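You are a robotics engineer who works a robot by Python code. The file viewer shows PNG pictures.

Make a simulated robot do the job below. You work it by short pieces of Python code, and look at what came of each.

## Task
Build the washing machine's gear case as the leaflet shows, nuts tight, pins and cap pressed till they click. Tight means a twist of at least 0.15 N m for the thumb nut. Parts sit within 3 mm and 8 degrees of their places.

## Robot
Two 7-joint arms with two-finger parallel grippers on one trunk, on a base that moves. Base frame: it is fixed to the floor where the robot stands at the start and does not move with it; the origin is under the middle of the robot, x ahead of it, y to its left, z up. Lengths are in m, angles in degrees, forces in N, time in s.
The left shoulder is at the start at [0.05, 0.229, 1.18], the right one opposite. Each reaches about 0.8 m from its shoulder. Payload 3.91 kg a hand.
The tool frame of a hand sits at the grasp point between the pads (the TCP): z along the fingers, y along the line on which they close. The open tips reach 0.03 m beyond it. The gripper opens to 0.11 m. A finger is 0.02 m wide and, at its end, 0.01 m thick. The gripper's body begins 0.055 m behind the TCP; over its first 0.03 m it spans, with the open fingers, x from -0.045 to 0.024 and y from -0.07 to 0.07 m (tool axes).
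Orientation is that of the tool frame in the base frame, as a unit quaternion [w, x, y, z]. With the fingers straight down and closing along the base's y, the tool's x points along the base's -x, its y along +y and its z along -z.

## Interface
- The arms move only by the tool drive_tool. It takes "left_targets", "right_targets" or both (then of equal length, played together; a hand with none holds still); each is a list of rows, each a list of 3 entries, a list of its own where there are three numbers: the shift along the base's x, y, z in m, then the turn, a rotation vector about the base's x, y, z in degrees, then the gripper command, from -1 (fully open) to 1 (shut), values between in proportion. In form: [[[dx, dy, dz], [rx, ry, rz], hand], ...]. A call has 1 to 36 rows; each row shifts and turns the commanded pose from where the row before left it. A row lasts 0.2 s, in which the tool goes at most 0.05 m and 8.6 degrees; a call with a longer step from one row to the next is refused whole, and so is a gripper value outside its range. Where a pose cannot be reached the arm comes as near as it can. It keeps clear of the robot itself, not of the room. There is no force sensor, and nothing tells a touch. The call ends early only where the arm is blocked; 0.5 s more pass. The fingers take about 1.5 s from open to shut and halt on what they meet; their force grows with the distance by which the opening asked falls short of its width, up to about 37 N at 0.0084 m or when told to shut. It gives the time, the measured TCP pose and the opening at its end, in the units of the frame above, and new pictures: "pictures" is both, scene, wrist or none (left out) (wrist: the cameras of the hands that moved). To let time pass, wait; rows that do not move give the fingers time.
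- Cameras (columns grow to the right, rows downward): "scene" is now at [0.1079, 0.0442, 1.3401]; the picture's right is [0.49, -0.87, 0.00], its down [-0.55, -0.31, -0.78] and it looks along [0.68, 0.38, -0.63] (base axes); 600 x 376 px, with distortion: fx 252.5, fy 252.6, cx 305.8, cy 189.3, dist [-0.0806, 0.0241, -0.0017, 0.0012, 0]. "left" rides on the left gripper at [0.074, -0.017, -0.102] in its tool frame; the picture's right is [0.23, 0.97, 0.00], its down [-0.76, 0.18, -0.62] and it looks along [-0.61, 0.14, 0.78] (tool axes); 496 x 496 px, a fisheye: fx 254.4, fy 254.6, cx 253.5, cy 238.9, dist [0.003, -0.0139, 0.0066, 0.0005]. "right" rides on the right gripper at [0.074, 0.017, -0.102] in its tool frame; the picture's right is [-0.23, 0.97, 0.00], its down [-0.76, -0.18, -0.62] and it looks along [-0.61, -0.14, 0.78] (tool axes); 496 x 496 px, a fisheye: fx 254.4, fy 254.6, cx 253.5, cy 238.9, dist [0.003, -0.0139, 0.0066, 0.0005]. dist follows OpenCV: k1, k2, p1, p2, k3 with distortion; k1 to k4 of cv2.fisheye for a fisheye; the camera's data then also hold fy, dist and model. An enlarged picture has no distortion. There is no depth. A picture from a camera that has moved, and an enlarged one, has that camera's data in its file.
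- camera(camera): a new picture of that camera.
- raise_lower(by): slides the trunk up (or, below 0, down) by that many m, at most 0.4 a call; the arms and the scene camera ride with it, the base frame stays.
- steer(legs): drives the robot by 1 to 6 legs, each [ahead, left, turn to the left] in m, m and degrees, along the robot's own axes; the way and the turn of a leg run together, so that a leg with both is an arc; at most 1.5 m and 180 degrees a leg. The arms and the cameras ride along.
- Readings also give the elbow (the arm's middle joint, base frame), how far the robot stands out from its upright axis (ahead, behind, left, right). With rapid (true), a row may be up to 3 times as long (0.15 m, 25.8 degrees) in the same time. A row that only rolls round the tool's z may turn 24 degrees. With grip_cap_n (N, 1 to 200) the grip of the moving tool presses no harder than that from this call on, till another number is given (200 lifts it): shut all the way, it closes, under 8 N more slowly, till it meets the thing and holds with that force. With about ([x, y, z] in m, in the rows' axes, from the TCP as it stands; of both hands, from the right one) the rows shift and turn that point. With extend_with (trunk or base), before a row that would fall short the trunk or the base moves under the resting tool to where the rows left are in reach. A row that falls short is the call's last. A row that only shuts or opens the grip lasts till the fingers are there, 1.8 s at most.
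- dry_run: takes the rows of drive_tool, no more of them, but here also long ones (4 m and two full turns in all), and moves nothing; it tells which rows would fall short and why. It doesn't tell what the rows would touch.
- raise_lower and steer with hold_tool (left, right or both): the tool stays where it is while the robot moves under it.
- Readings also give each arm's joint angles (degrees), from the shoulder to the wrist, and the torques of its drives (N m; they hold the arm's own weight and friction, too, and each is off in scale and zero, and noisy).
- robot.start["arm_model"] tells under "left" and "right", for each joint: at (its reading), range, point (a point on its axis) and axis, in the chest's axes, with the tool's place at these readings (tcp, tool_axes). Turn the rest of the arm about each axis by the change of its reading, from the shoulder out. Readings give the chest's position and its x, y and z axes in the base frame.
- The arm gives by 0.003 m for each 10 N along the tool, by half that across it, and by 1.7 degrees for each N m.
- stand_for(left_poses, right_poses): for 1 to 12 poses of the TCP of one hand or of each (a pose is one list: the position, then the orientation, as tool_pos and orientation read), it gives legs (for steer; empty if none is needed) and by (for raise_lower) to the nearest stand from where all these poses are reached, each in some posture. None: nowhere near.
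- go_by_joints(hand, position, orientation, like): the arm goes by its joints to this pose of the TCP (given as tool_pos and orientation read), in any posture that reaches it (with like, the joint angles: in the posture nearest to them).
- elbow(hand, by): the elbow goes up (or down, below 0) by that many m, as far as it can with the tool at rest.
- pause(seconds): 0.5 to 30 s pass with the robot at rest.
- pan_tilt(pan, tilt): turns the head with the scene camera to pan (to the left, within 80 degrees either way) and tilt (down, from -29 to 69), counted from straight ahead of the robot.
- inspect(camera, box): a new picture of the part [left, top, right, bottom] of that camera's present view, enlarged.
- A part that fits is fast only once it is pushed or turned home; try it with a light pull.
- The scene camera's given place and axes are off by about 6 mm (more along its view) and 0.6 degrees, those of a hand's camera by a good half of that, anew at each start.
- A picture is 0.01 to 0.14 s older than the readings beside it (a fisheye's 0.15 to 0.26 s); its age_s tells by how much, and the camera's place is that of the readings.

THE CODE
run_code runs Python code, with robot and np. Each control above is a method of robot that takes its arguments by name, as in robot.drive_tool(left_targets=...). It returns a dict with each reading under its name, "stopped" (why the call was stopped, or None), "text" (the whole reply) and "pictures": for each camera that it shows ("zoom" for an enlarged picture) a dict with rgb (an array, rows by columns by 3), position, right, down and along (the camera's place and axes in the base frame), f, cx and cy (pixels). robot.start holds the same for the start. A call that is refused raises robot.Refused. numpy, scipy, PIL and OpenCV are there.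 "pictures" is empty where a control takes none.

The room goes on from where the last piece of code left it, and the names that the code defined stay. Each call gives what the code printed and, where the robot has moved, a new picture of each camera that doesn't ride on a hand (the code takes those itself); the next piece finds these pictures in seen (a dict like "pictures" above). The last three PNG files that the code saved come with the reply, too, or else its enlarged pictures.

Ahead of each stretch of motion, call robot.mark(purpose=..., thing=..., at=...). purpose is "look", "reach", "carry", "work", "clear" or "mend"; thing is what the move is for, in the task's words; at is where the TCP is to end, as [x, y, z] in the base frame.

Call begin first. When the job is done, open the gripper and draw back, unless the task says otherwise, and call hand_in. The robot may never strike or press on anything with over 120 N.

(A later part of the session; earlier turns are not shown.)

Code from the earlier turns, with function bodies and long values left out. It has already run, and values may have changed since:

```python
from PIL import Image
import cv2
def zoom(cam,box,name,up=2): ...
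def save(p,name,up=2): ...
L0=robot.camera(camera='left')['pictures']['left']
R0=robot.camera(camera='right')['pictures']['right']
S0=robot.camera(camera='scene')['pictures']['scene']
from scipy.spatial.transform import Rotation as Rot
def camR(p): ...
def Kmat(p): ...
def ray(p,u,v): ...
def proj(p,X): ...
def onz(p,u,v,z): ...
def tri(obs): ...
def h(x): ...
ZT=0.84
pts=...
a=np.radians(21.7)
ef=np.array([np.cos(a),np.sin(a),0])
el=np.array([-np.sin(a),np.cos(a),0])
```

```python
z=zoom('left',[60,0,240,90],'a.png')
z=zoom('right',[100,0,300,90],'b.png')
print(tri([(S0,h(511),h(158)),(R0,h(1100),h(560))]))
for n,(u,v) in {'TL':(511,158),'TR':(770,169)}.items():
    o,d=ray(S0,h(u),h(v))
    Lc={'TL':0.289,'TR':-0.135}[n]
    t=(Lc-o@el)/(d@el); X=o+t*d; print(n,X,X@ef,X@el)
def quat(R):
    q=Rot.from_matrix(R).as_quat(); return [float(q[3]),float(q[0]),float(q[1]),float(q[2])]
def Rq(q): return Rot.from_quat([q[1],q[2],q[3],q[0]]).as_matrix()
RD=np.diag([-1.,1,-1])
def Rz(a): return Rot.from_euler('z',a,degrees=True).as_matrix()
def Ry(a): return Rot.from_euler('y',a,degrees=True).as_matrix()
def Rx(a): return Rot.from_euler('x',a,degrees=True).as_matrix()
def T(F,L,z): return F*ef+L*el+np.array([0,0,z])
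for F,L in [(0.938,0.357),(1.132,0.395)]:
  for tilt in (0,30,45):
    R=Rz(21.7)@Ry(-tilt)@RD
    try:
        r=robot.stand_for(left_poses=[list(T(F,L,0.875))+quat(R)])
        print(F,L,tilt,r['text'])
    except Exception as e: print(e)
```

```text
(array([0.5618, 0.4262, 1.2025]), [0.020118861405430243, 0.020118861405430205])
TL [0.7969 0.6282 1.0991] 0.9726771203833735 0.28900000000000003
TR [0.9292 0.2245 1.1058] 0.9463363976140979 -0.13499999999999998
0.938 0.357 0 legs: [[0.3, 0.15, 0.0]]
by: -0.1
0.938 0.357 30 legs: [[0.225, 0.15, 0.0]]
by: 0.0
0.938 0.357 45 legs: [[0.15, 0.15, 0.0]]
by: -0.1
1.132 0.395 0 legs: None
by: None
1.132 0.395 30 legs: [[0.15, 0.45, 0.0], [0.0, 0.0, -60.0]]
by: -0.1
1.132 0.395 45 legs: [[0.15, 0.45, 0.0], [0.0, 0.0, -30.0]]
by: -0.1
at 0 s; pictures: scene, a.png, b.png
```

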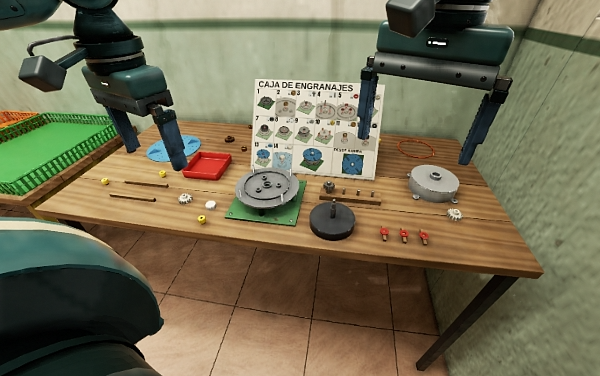

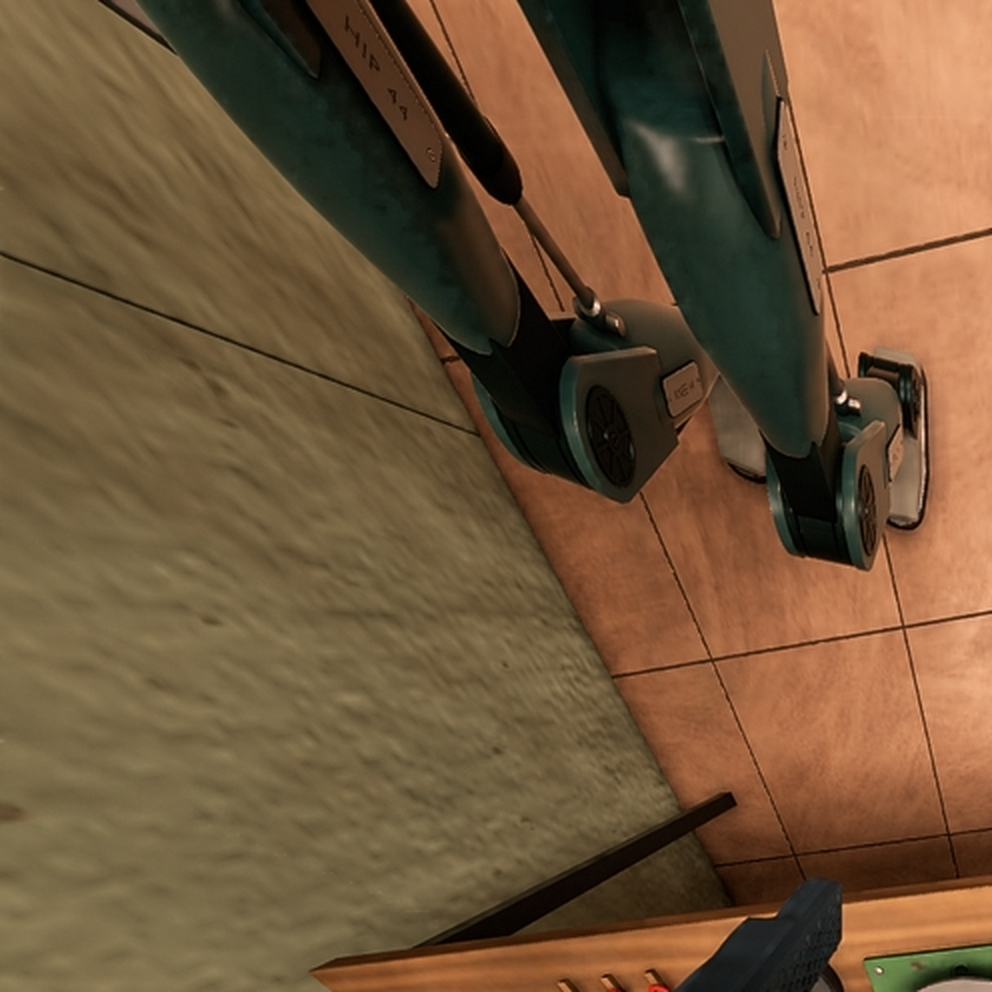

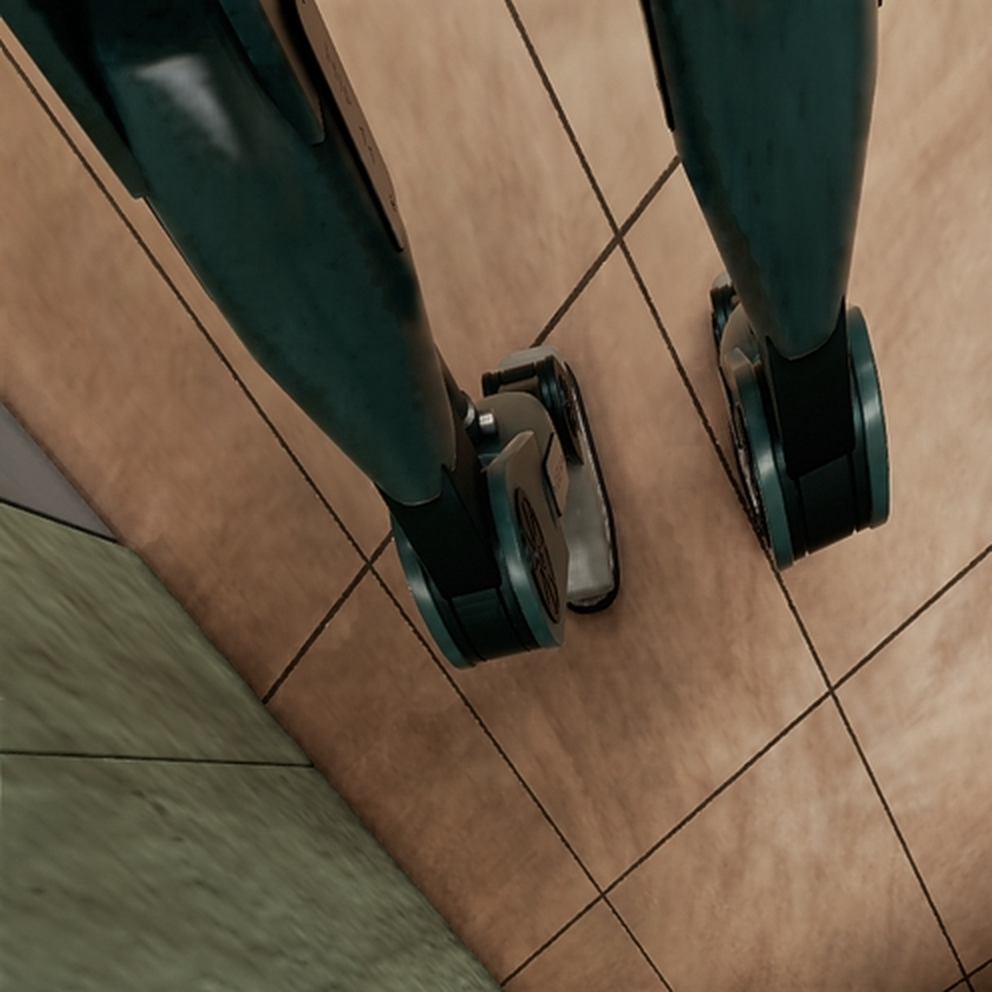

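```python
AM=robot.start['arm_model']
def fk(hand,q,full=False):
    m=AM[hand]; R=np.eye(3); t=np.zeros(3); P=[];A=[]
    for i in range(7):
        ax=np.array(m['axis'][i],float); ax/=np.linalg.norm(ax); pt=np.array(m['point'][i])
        P.append(R@pt+t);A.append(R@ax)
        Ri=Rot.from_rotvec(ax*np.radians(q[i]-m['at'][i])).as_matrix()
        t=R@(pt-Ri@pt)+t; R=R@Ri
    p=R@np.array(m['tcp'])+t; Rt=R@np.array(m['tool_axes']).T
    return (p,Rt,np.array(P),np.array(A)) if full else (p,Rt)
def ik(hand,p,R,q0=None,margin=2,iters=80):
    m=AM[hand]; rg=np.array(m['range']); lo=rg[:,0]+margin; hi=rg[:,1]-margin
    q=np.clip(np.array(m['at'] if q0 is None else q0,float),lo,hi)
    for it in range(iters):
        pc,Rc,P,A=fk(hand,q,True)
        e=np.r_[p-pc,0.2*Rot.from_matrix(R@Rc.T).as_rotvec()]
        if np.linalg.norm(e)<2e-4: break
        J=np.vstack([np.cross(A,pc-P).T,0.2*A.T]); act=np.ones(7,bool)
        for _ in range(3):
            Ja=J*act; dq=np.degrees(Ja.T@np.linalg.solve(Ja@Ja.T+4e-4*np.eye(6),e))
            bad=((q<=lo)&(dq<0))|((q>=hi)&(dq>0))
            if not bad.any(): break
            act&=~bad
        dq*=min(1,15/max(1e-9,np.abs(dq).max())); q=np.clip(q+dq,lo,hi)
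    return q,float(np.linalg.norm(e))
print(fk('left',AM['left']['at']))
# table-aligned chest frame test
def test(hand,stand,F,L,z,yaw,tilt,chz=1.18):
    sF,sL,hd=stand
    p=Rz(-hd)@np.array([F-sF,L-sL,z-chz]); R=Rz(yaw-hd)@Ry(-tilt)@RD
    best=None
    for q0 in ([20,20,0,80,0,0,0],[60,40,-30,60,100,-60,30],[27,111,-4,119,119,-100,25],[60,40,-30,60,-80,60,-150]):
        q,e=ik(hand,p,R,q0)
        if best is None or e<best[1]-1e-3: best=(q,e)
    return best
for chz in (1.18,1.1):
  print('chest',chz)
  for n,hand,F,L,z in [('fixL','left',.67,.19,.93),('fixR','right',.67,.19,.93),('fixLhi','left',.67,.19,1.05),('bushA','left',.938,.357,.872),('bushB','left',1.132,.395,.872),('w3','right',.574,-.246,.872),('gearR','right',.664,-.351,.88),('cover','right',.781,-.319,.91),('oring','right',1.0,-.28,.872),('nutD','right',1.076,-.178,.872),('nutC','left',.672,.769,.872),('seal','left',.874,.813,.872),('puls','left',.908,.646,.88)]:
    s=''
    for tilt in (0,20,40):
        q,e=test(hand,(0.33,0.17,0),F,L,z,0,tilt,chz); s+=' | %d e=%.3f'%(tilt,e)
        if tilt==0: q1=q
    print(n,s,q1.round(0))
```

```text
(array([ 0.2864,  0.4061, -0.0142]), array([[-1.    , -0.0001,  0.0001],
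       [-0.0001,  1.    ,  0.0002],
       [-0.0001,  0.0002, -1.    ]]))
chest 1.18
fixL  | 0 e=0.000 | 20 e=0.000 | 40 e=0.000 [  62.   19.  -74.  115.   68. -106.   89.]
fixR  | 0 e=0.000 | 20 e=0.000 | 40 e=0.000 [  64.   11.  -76.  109.   67. -106.   91.]
fixLhi  | 0 e=0.000 | 20 e=0.000 | 40 e=0.000 [  78.   16.  -67.  115.   87. -113.   96.]
bushA  | 0 e=0.000 | 20 e=0.000 | 40 e=0.000 [  54.   -1.   -9.   49.    7. -103.    7.]
bushB  | 0 e=0.114 | 20 e=0.073 | 40 e=0.036 [ 71.   2. -13.  19.  11. -72.   2.]
w3  | 0 e=0.000 | 20 e=0.000 | 40 e=0.000 [ -33.   47.   30.  130.   56. -105.   12.]
gearR  | 0 e=0.000 | 20 e=0.000 | 40 e=0.000 [-18.  67.  18. 100.  68. -93.   3.]
cover  | 0 e=0.000 | 20 e=0.000 | 40 e=0.000 [  30.   54.  -12.   83.   55. -106.    1.]
oring  | 0 e=0.043 | 20 e=0.000 | 40 e=0.000 [ 70.  24. -27.  19.  32. -81. -14.]
nutD  | 0 e=0.079 | 20 e=0.037 | 40 e=0.000 [ 71.  13. -21.  19.  22. -76.  -6.]
nutC  | 0 e=0.000 | 20 e=0.000 | 40 e=0.000 [-16.  80.   6.  82.  82. -79.  -9.]
seal  | 0 e=0.034 | 20 e=0.000 | 40 e=0.000 [ 69.  47. -52.  19.  63. -78. -31.]
puls  | 0 e=0.000 | 20 e=0.000 | 40 e=0.000 [ 61.  33. -26.  36.  38. -93. -14.]
chest 1.1
fixL  | 0 e=0.000 | 20 e=0.000 | 40 e=0.000 [  72.   17.  -69.  116.   81. -111.   94.]
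fixR  | 0 e=0.000 | 20 e=0.000 | 40 e=0.000 [  74.   10.  -71.  110.   80. -110.   96.]
fixLhi  | 0 e=0.000 | 20 e=0.000 | 40 e=0.000 [  92.   16.  -65.  110.  101. -113.   97.]
bushA  | 0 e=0.000 | 20 e=0.000 | 40 e=0.000 [  60.    3.  -15.   54.   15. -113.   11.]
bushB  | 0 e=0.106 | 20 e=0.061 | 40 e=0.021 [ 77.   2. -14.  19.  12. -79.   2.]
w3  | 0 e=0.000 | 20 e=0.003 | 40 e=0.015 [ -32.   55.   42.  135.   71. -113.   19.]
gearR  | 0 e=0.000 | 20 e=0.000 | 40 e=0.000 [ -14.   69.   27.  104.   72. -105.    4.]
cover  | 0 e=0.000 | 20 e=0.000 | 40 e=0.000 [  41.   60.  -18.   85.   63. -113.    5.]
oring  | 0 e=0.038 | 20 e=0.000 | 40 e=0.000 [ 85.  20. -28.   4.  29. -83. -19.]
nutD  | 0 e=0.072 | 20 e=0.026 | 40 e=0.000 [ 78.  13. -22.  19.  22. -84.  -6.]
nutC  | 0 e=0.000 | 20 e=0.000 | 40 e=0.000 [-21.  79.  26.  86.  80. -94.  -9.]
seal  | 0 e=0.027 | 20 e=0.000 | 40 e=0.000 [ 85.  40. -33.   4.  36. -84. -40.]
puls  | 0 e=0.000 | 20 e=0.000 | 40 e=0.000 [  66.   36.  -26.   42.   39. -104.  -12.]
at 0 s; pictures: none, as the robot has not moved
```

```python
for F in (0.94,0.97,1.0,1.03,1.06,1.09):
    R=Rz(21.7)@RD
    r=robot.stand_for(left_poses=[list(T(F,0.4,0.875))+quat(R)])
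    t=r['text'].replace('\n',' ')
    lg=r.get('legs')
    print(F,t, None if not lg else (round(np.r_[lg[0][:2],0]@ef,3),round(np.r_[lg[0][:2],0]@el,3)))
tcp=np.array(robot.start['right_tool_pos'])
def onx(p,u,v,x):
    o,d=ray(p,u,v); return o+d*(x-o[0])/d[0]
for n,(u,v),dx in [('bodyR',(1026,70),-0.024),('bodyL',(757,55),-0.024),('railR',(995,135),-0.024),('railL',(750,105),-0.024),('carrR',(1024,160),-0.01),('carrL',(735,118),-0.01),('tipR',(932,329),-0.01),('tipL',(718,275),-0.01)]:
    print(n,onx(S0,h(u),h(v),tcp[0]+dx)-tcp)
z=zoom('scene',[345,0,545,170],'a.png')
z=zoom('scene',[10,0,210,175],'b.png')
```

```text
0.94 legs: [[0.225, 0.3, 0.0]] by: -0.1 (np.float64(0.32), np.float64(0.196))
0.97 legs: [[0.225, 0.225, 0.0], [0.0, 0.0, -30.0]] by: -0.1 (np.float64(0.292), np.float64(0.126))
1.0 legs: [[0.15, 0.45, 0.0], [0.0, 0.0, -30.0]] by: -0.1 (np.float64(0.306), np.float64(0.363))
1.03 legs: [[0.15, 0.45, 0.0], [0.0, 0.0, -60.0]] by: -0.1 (np.float64(0.306), np.float64(0.363))
1.06 legs: [[0.15, 0.45, 0.0], [0.0, 0.0, -60.0]] by: -0.1 (np.float64(0.306), np.float64(0.363))
1.09 legs: [[0.15, 0.45, 0.0], [0.0, 0.0, -60.0]] by: -0.1 (np.float64(0.306), np.float64(0.363))
bodyR [-0.024  -0.0524  0.0986]
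bodyL [-0.024   0.0585  0.0957]
railR [-0.024  -0.0513  0.0739]
railL [-0.024   0.0585  0.0734]
carrR [-0.01   -0.0681  0.0628]
carrL [-0.01    0.0696  0.0636]
tipR [-0.01   -0.0623 -0.0309]
tipL [-0.01    0.067  -0.0313]
at 0 s; pictures: scene, a.png, b.png
```

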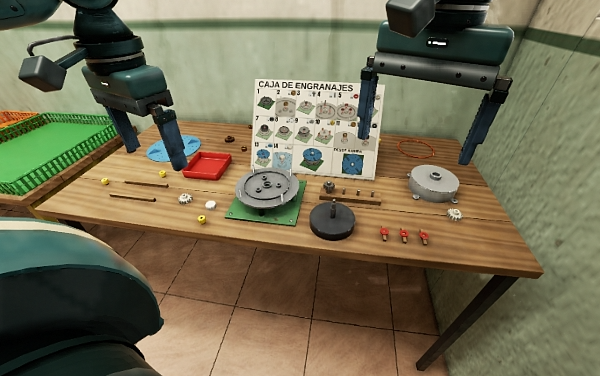

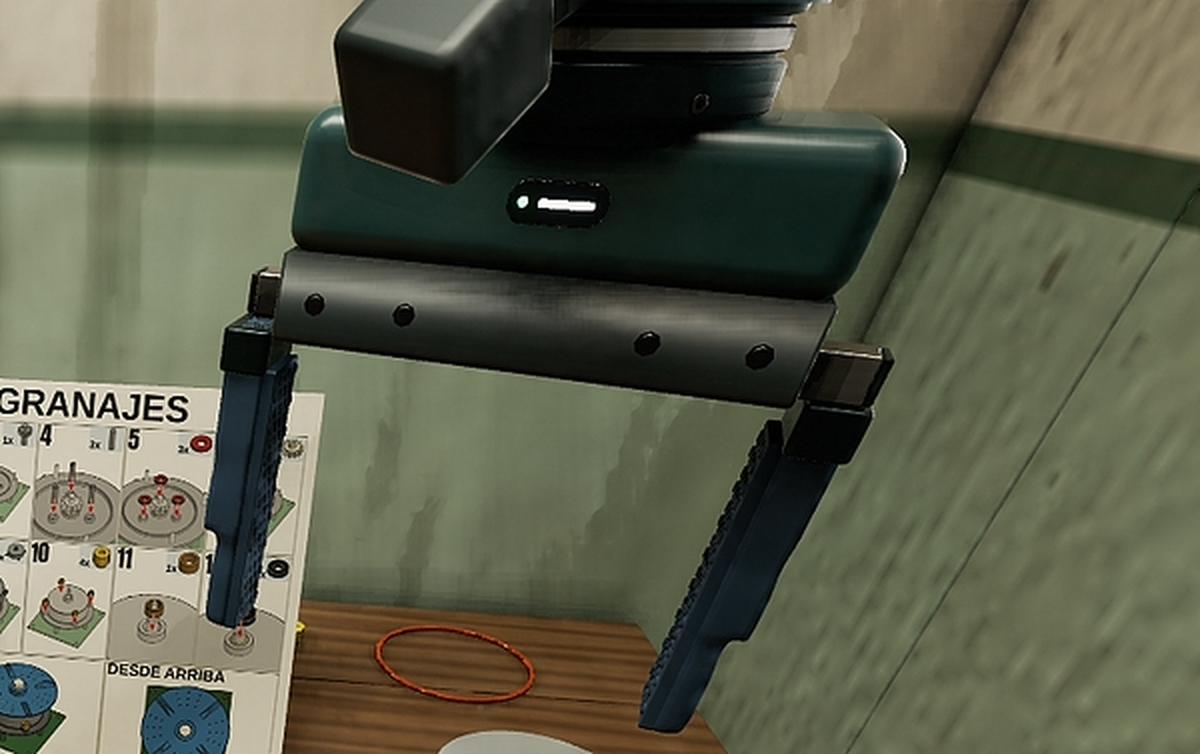

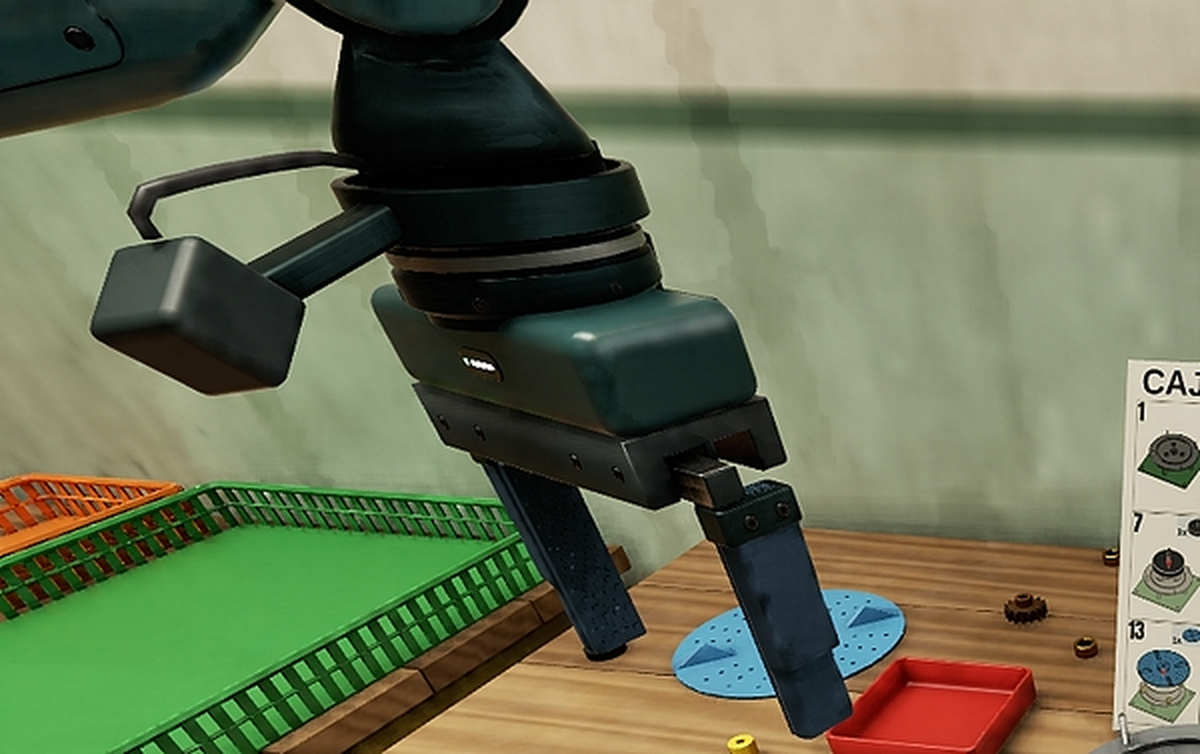

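```python
def leg_to(x,y,hd,cur):
    cx,cy,ch=cur; th=hd-ch
    d=Rz(-ch-th/2)@np.array([x-cx,y-cy,0]); s=np.sinc(np.radians(th)/2/np.pi)
    return [float(d[0]/s),float(d[1]/s),float(th)]
tg=T(0.325,0.19,0)
leg=leg_to(tg[0],tg[1],21.7,(0,0,0)); print(leg,tg)
robot.mark(purpose='reach',thing='bronze bush',at=[float(x) for x in T(0.938,0.357,0.875)])
r=robot.steer(legs=[leg]); print(r['text'])
r=robot.pan_tilt(pan=0,tilt=52); print(r['text'])
last=r
```

```text
[0.2851258496720576, 0.24926807065111142, 21.7] [0.2317 0.2967 0.    ]
time_s: 2.8
left_tool_pos: [0.3445, 0.7703, 1.1665]
left_orientation: [0.0, -0.193, 0.981, 0.0]
left_finger_gap: 0.1098
left_joint angles: [27.6, 111.8, -4.5, 119.1, 119.3, -100.8, 25.7]
left_joint torques: [2.43, 9.07, 5.78, -3.49, 0.0, 0.03, 0.01]
left_elbow: [0.0527, 0.7684, 1.2889]
right_tool_pos: [0.5906, 0.4999, 1.2157]
right_orientation: [0.0, -0.192, 0.981, -0.001]
right_finger_gap: 0.1098
right_joint angles: [109.7, -0.7, -72.5, 72.4, 104.7, -111.6, 79.1]
right_joint torques: [12.74, 1.9, 5.07, -1.51, -0.1, 0.06, -0.13]
right_elbow: [0.623, 0.2227, 1.2902]
trunk travel left (down, up): [-0.4, 0.103]
robot x, y, heading: [0.2334, 0.2855, 22.0]
stands out: [0.456, 0.295, 0.588, 0.295]
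chest position: [0.2324, 0.2868, 1.1798]
chest axes: [[0.9263, 0.3769, 0.0002], [-0.3769, 0.9263, 0.0004], [-0.0001, -0.0004, 1.0]]
head pan, tilt: [29.4, 39.2]
time_s: 4.2
left_tool_pos: [0.3443, 0.7708, 1.1657]
left_orientation: [0.0, -0.193, 0.981, 0.0]
left_finger_gap: 0.1098
left_joint angles: [27.6, 111.8, -4.5, 119.1, 119.3, -100.8, 25.7]
left_joint torques: [2.79, 8.53, 5.8, -3.59, 0.04, 0.0, 0.02]
left_elbow: [0.0527, 0.7684, 1.2889]
right_tool_pos: [0.5906, 0.4998, 1.2157]
right_orientation: [0.0, -0.192, 0.981, -0.001]
right_finger_gap: 0.1098
right_joint angles: [109.7, -0.7, -72.5, 72.4, 104.7, -111.6, 79.1]
right_joint torques: [13.14, 1.4, 5.0, -1.72, -0.08, -0.02, -0.16]
right_elbow: [0.6272, 0.2237, 1.2931]
trunk travel left (down, up): [-0.4, 0.103]
robot x, y, heading: [0.2336, 0.2859, 22.1]
stands out: [0.457, 0.295, 0.588, 0.295]
chest position: [0.2323, 0.2883, 1.1808]
chest axes: [[0.9262, 0.377, 0.0], [-0.377, 0.9262, 0.0], [0.0, 0.0, 1.0]]
head pan, tilt: [0.1, 52.0]
at 4 s; pictures: scene
```

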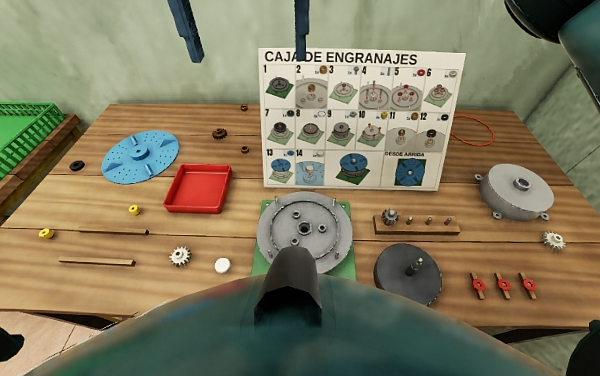

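```python
S1=robot.camera(camera='scene')['pictures']['scene']
print({k:v for k,v in S1.items() if k!='rgb'})
z=zoom('scene',[385,62,465,112],'a.png')
z=zoom('scene',[380,105,460,155],'b.png')
zS1=zoom('scene',[250,185,360,260],'c.png')
```

```text
{'position': array([0.3323, 0.328 , 1.3212]), 'right': array([ 0.3786, -0.9256,  0.    ]), 'down': array([-0.7292, -0.2982, -0.6159]), 'along': array([ 0.57  ,  0.2332, -0.7878]), 'f': 252.5, 'cx': 305.8, 'cy': 189.3, 'fy': 252.6, 'dist': array([-0.0806,  0.0241, -0.0017,  0.0012,  0.    ]), 'model': 'radial', 'age_s': 0.042}
at 4 s; pictures: a.png, b.png, c.png
```

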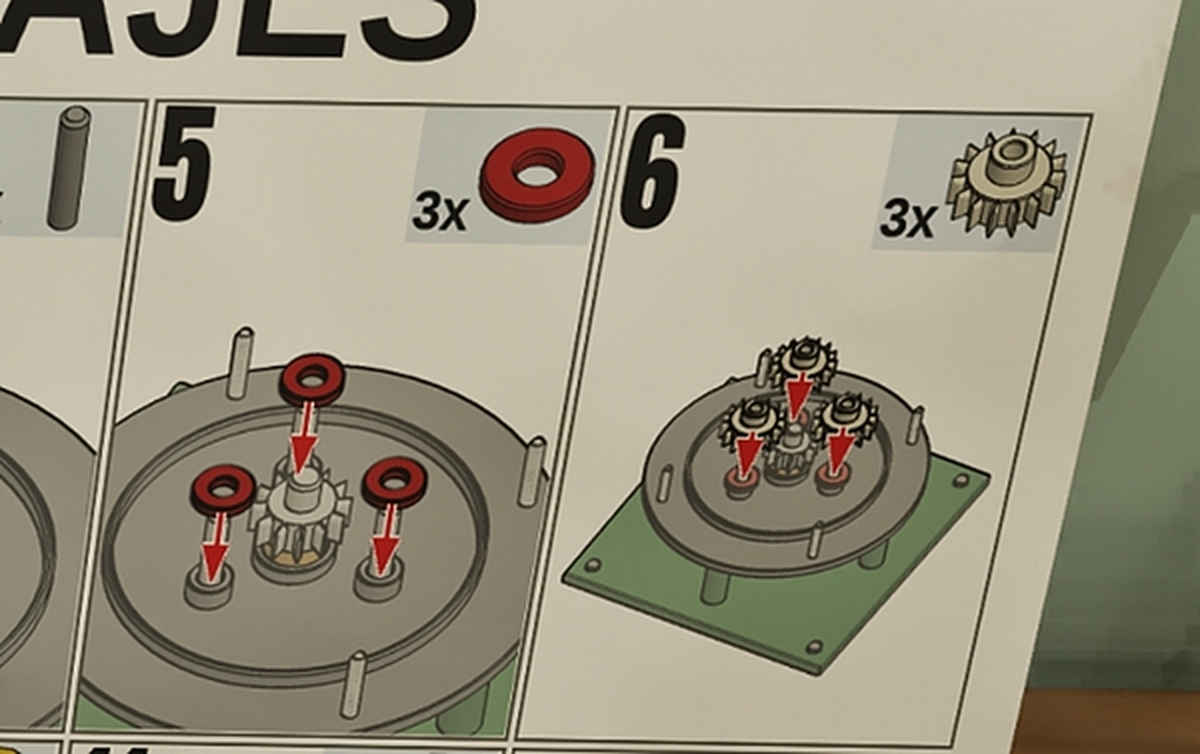

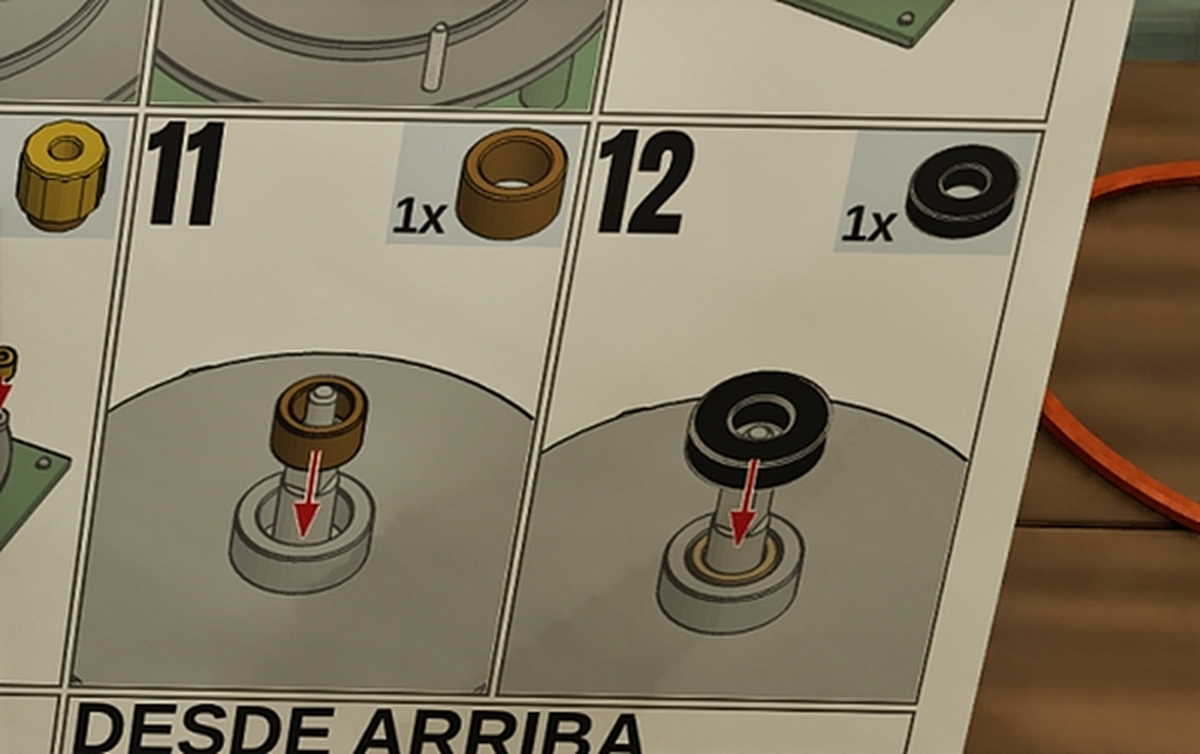

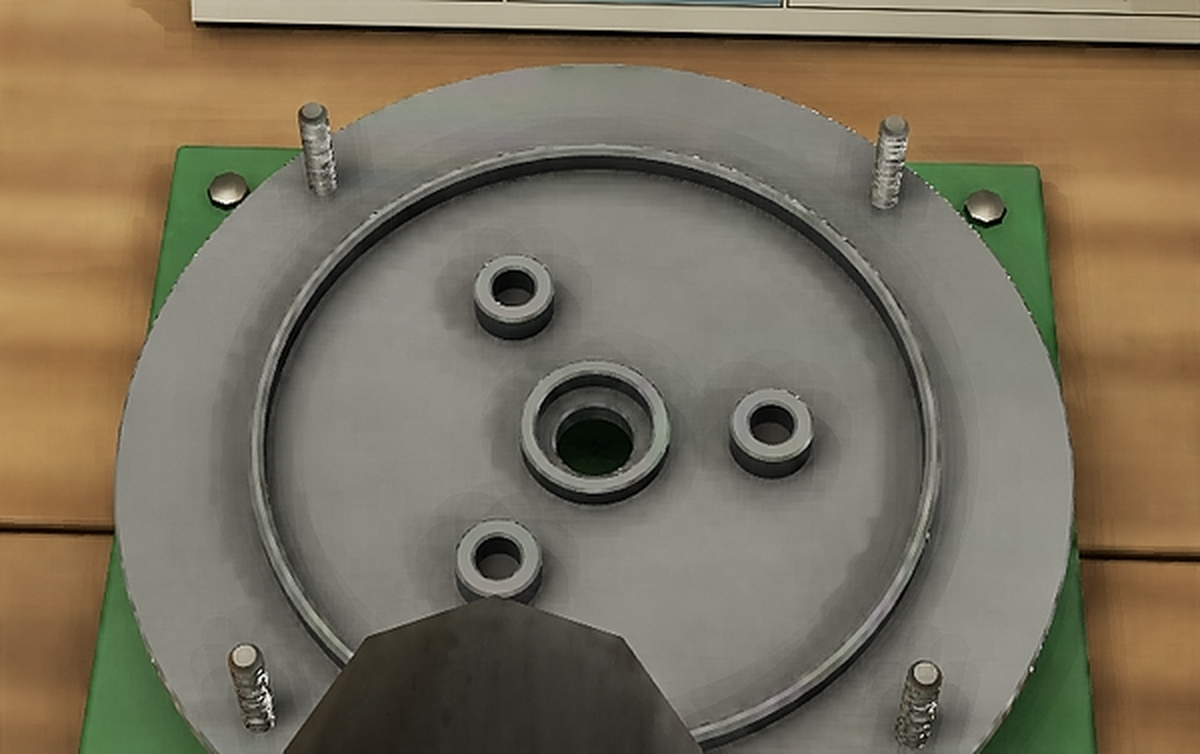

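```python
L1=robot.camera(camera='left')['pictures']['left']
R1=robot.camera(camera='right')['pictures']['right']
save(L1,'a.png');save(R1,'b.png')
z=zoom('scene',[365,190,475,260],'c.png')
```

```text
at 4 s; pictures: a.png, b.png, c.png
```

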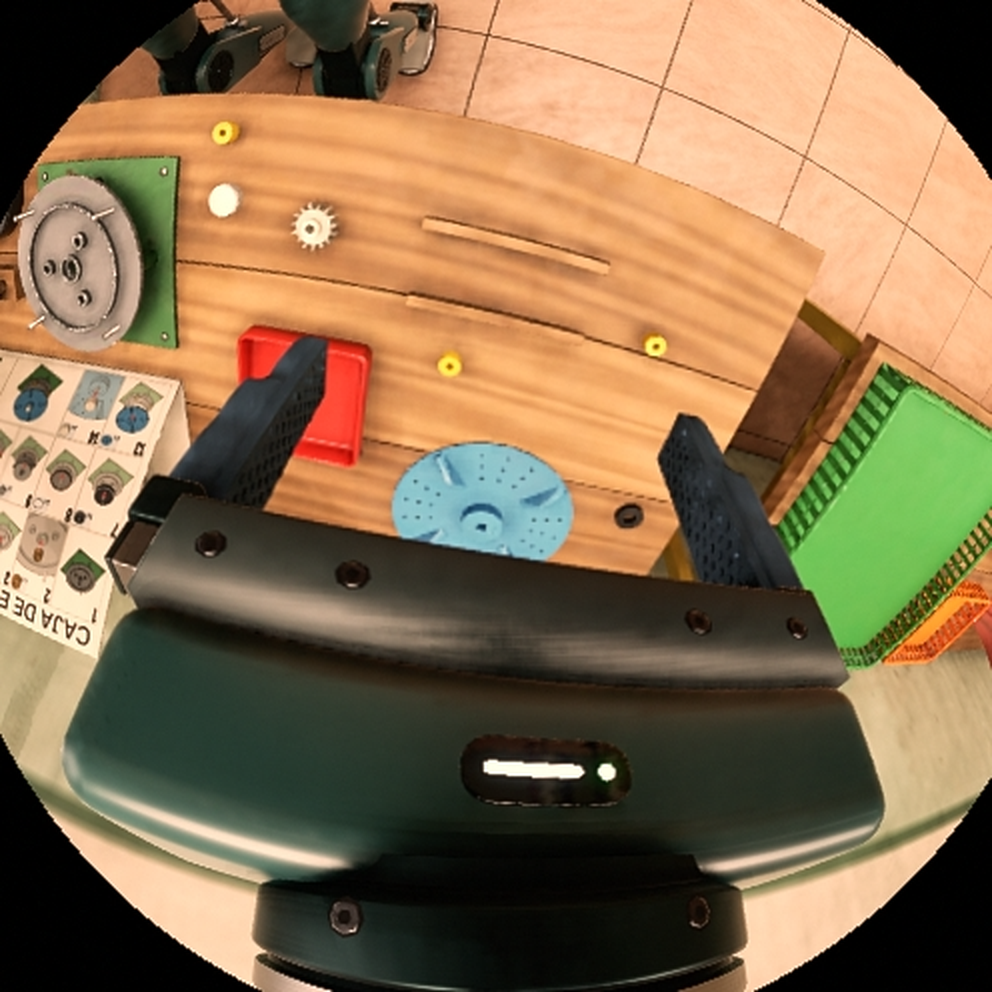

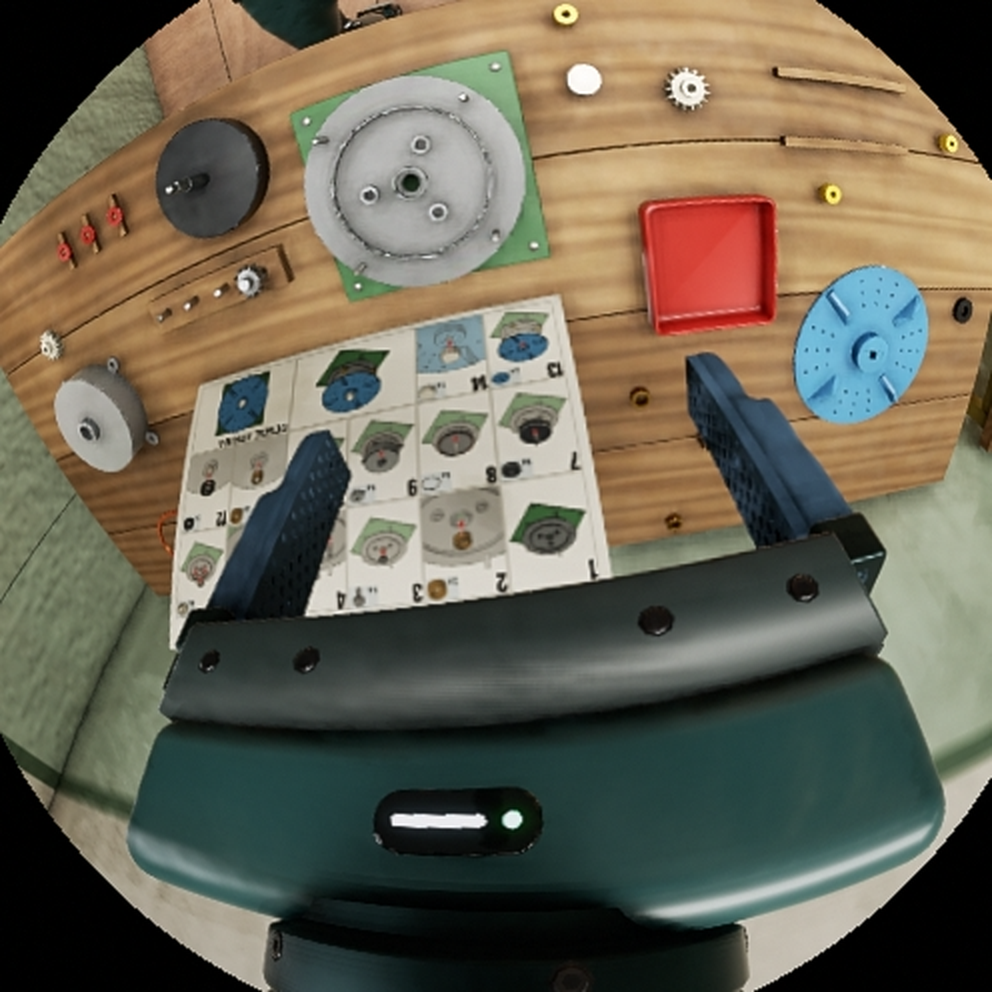

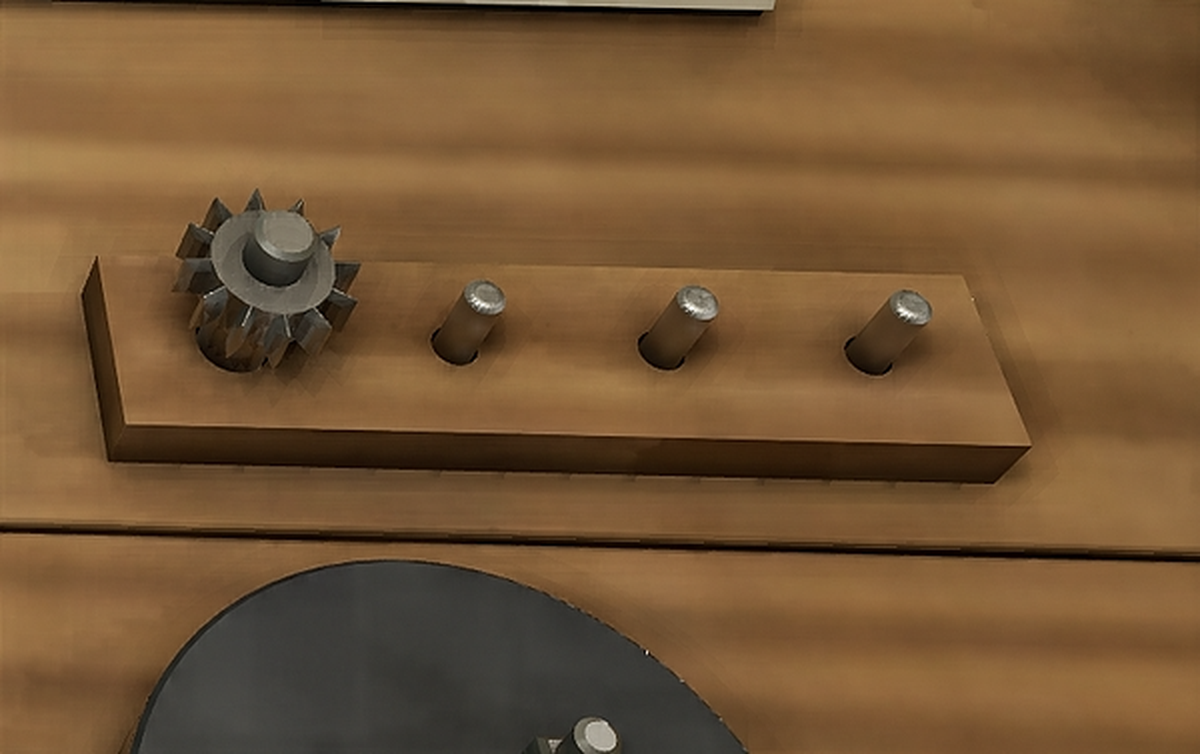

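```python
import copy, pickle
from scipy import ndimage, optimize
from PIL import ImageDraw
CAL={c:np.zeros(6) for c in ('scene','left','right')}
POSE=[0]   # index of the present robot pose
FULL={}
PICS=[]
def tag(p,cam,parent):
    p=dict(p); p['cam']=cam; p['Rp']=camR(parent); p['pos0']=np.array(p['position'],float); p['R0']=camR(p); p['pose']=POSE[0]; p['id']=len(PICS); PICS.append(p); return p
DPOSE={}
def cor(p,cal=None,dp=None):
    c=CAL[p['cam']] if cal is None else cal
    if dp is None: dp=DPOSE.get((p['cam'],p['pose']),np.zeros(6))
    Rp=p['Rp']; W=Rot.from_rotvec(Rp.T@c[3:]+dp[3:]).as_matrix()
    R=p['R0']@W.T; q=dict(p); q['position']=p['pos0']+Rp.T@c[:3]+dp[:3]; q['right'],q['down'],q['along']=R; return q
def full(cam):
    k=(cam,POSE[0])
    if k not in FULL:
        p=robot.camera(camera=cam)['pictures'][cam]; FULL[k]=tag(p,cam,p)
    return FULL[k]
def shot(cam,X,w=None):
    f=full(cam); u,v=proj(cor(f),X)[0]; H,W=f['rgb'].shape[:2]
    if w is None: w=W/6
    hh=w*H/W
    l=float(np.clip(u-w/2,0,W-w)); t=float(np.clip(v-hh/2,0,H-hh))
    z=robot.inspect(camera=cam,box=[round(l),round(t),round(l+w),round(t+hh)])['pictures']['zoom']
    return tag(z,cam,f)
def TF(X): X=np.array(X,float); return np.array([X@ef,X@el,X[2]])
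def rect(p,X,half,n=400):
    s=np.linspace(half,-half,n); Fg,Lg=np.meshgrid(s,s,indexing='ij')
    P=np.array(X)+Fg.reshape(-1,1)*ef+Lg.reshape(-1,1)*el
    uv=proj(cor(p),P).astype(np.float32)
    return cv2.remap(p['rgb'],uv[:,0].reshape(n,n),uv[:,1].reshape(n,n),cv2.INTER_CUBIC)
def montage(ims,name,cols=3):
    ims=[np.array(i) for i in ims]; hh=max(i.shape[0] for i in ims); w=max(i.shape[1] for i in ims); rows=(len(ims)+cols-1)//cols
    M=np.zeros((rows*hh,min(cols,len(ims))*w,3),np.uint8)
    for k,i in enumerate(ims): M[(k//cols)*hh:(k//cols)*hh+i.shape[0],(k%cols)*w:(k%cols)*w+i.shape[1]]=i
    Image.fromarray(M).save(name)
POSE[0]=0
S0=tag(S0,'scene',S0);L0=tag(L0,'left',L0);R0=tag(R0,'right',R0)
POSE[0]=1
C0=T(0.67,0.19,0.888)
zs=shot('scene',C0,130); zl=shot('left',C0,100); zr=shot('right',C0,125)
for p in (zs,zl,zr,full('left')): print({k:v for k,v in p.items() if k in('position','along','f','cx','cy')})
save(zs,'a.png');save(zl,'b.png');save(zr,'c.png')
```

```text
{'position': array([0.3323, 0.328 , 1.3212]), 'along': array([ 0.57  ,  0.2332, -0.7878]), 'f': 1148.3, 'cx': 313.4, 'cy': 2.4}
{'position': array([0.2826, 0.7283, 1.2691]), 'along': array([ 0.5098,  0.3598, -0.7814]), 'f': 263.9, 'cx': 565.9, 'cy': 565.9}
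{'position': array([0.5153, 0.4879, 1.3171]), 'along': array([ 0.616 ,  0.0967, -0.7818]), 'f': 563.1, 'cx': 391.1, 'cy': 708.8}
{'position': array([0.2826, 0.7283, 1.2691]), 'along': array([ 0.5098,  0.3598, -0.7814]), 'f': 254.4, 'cx': 253.5, 'cy': 238.9}
at 4 s; pictures: a.png, b.png, c.png
```

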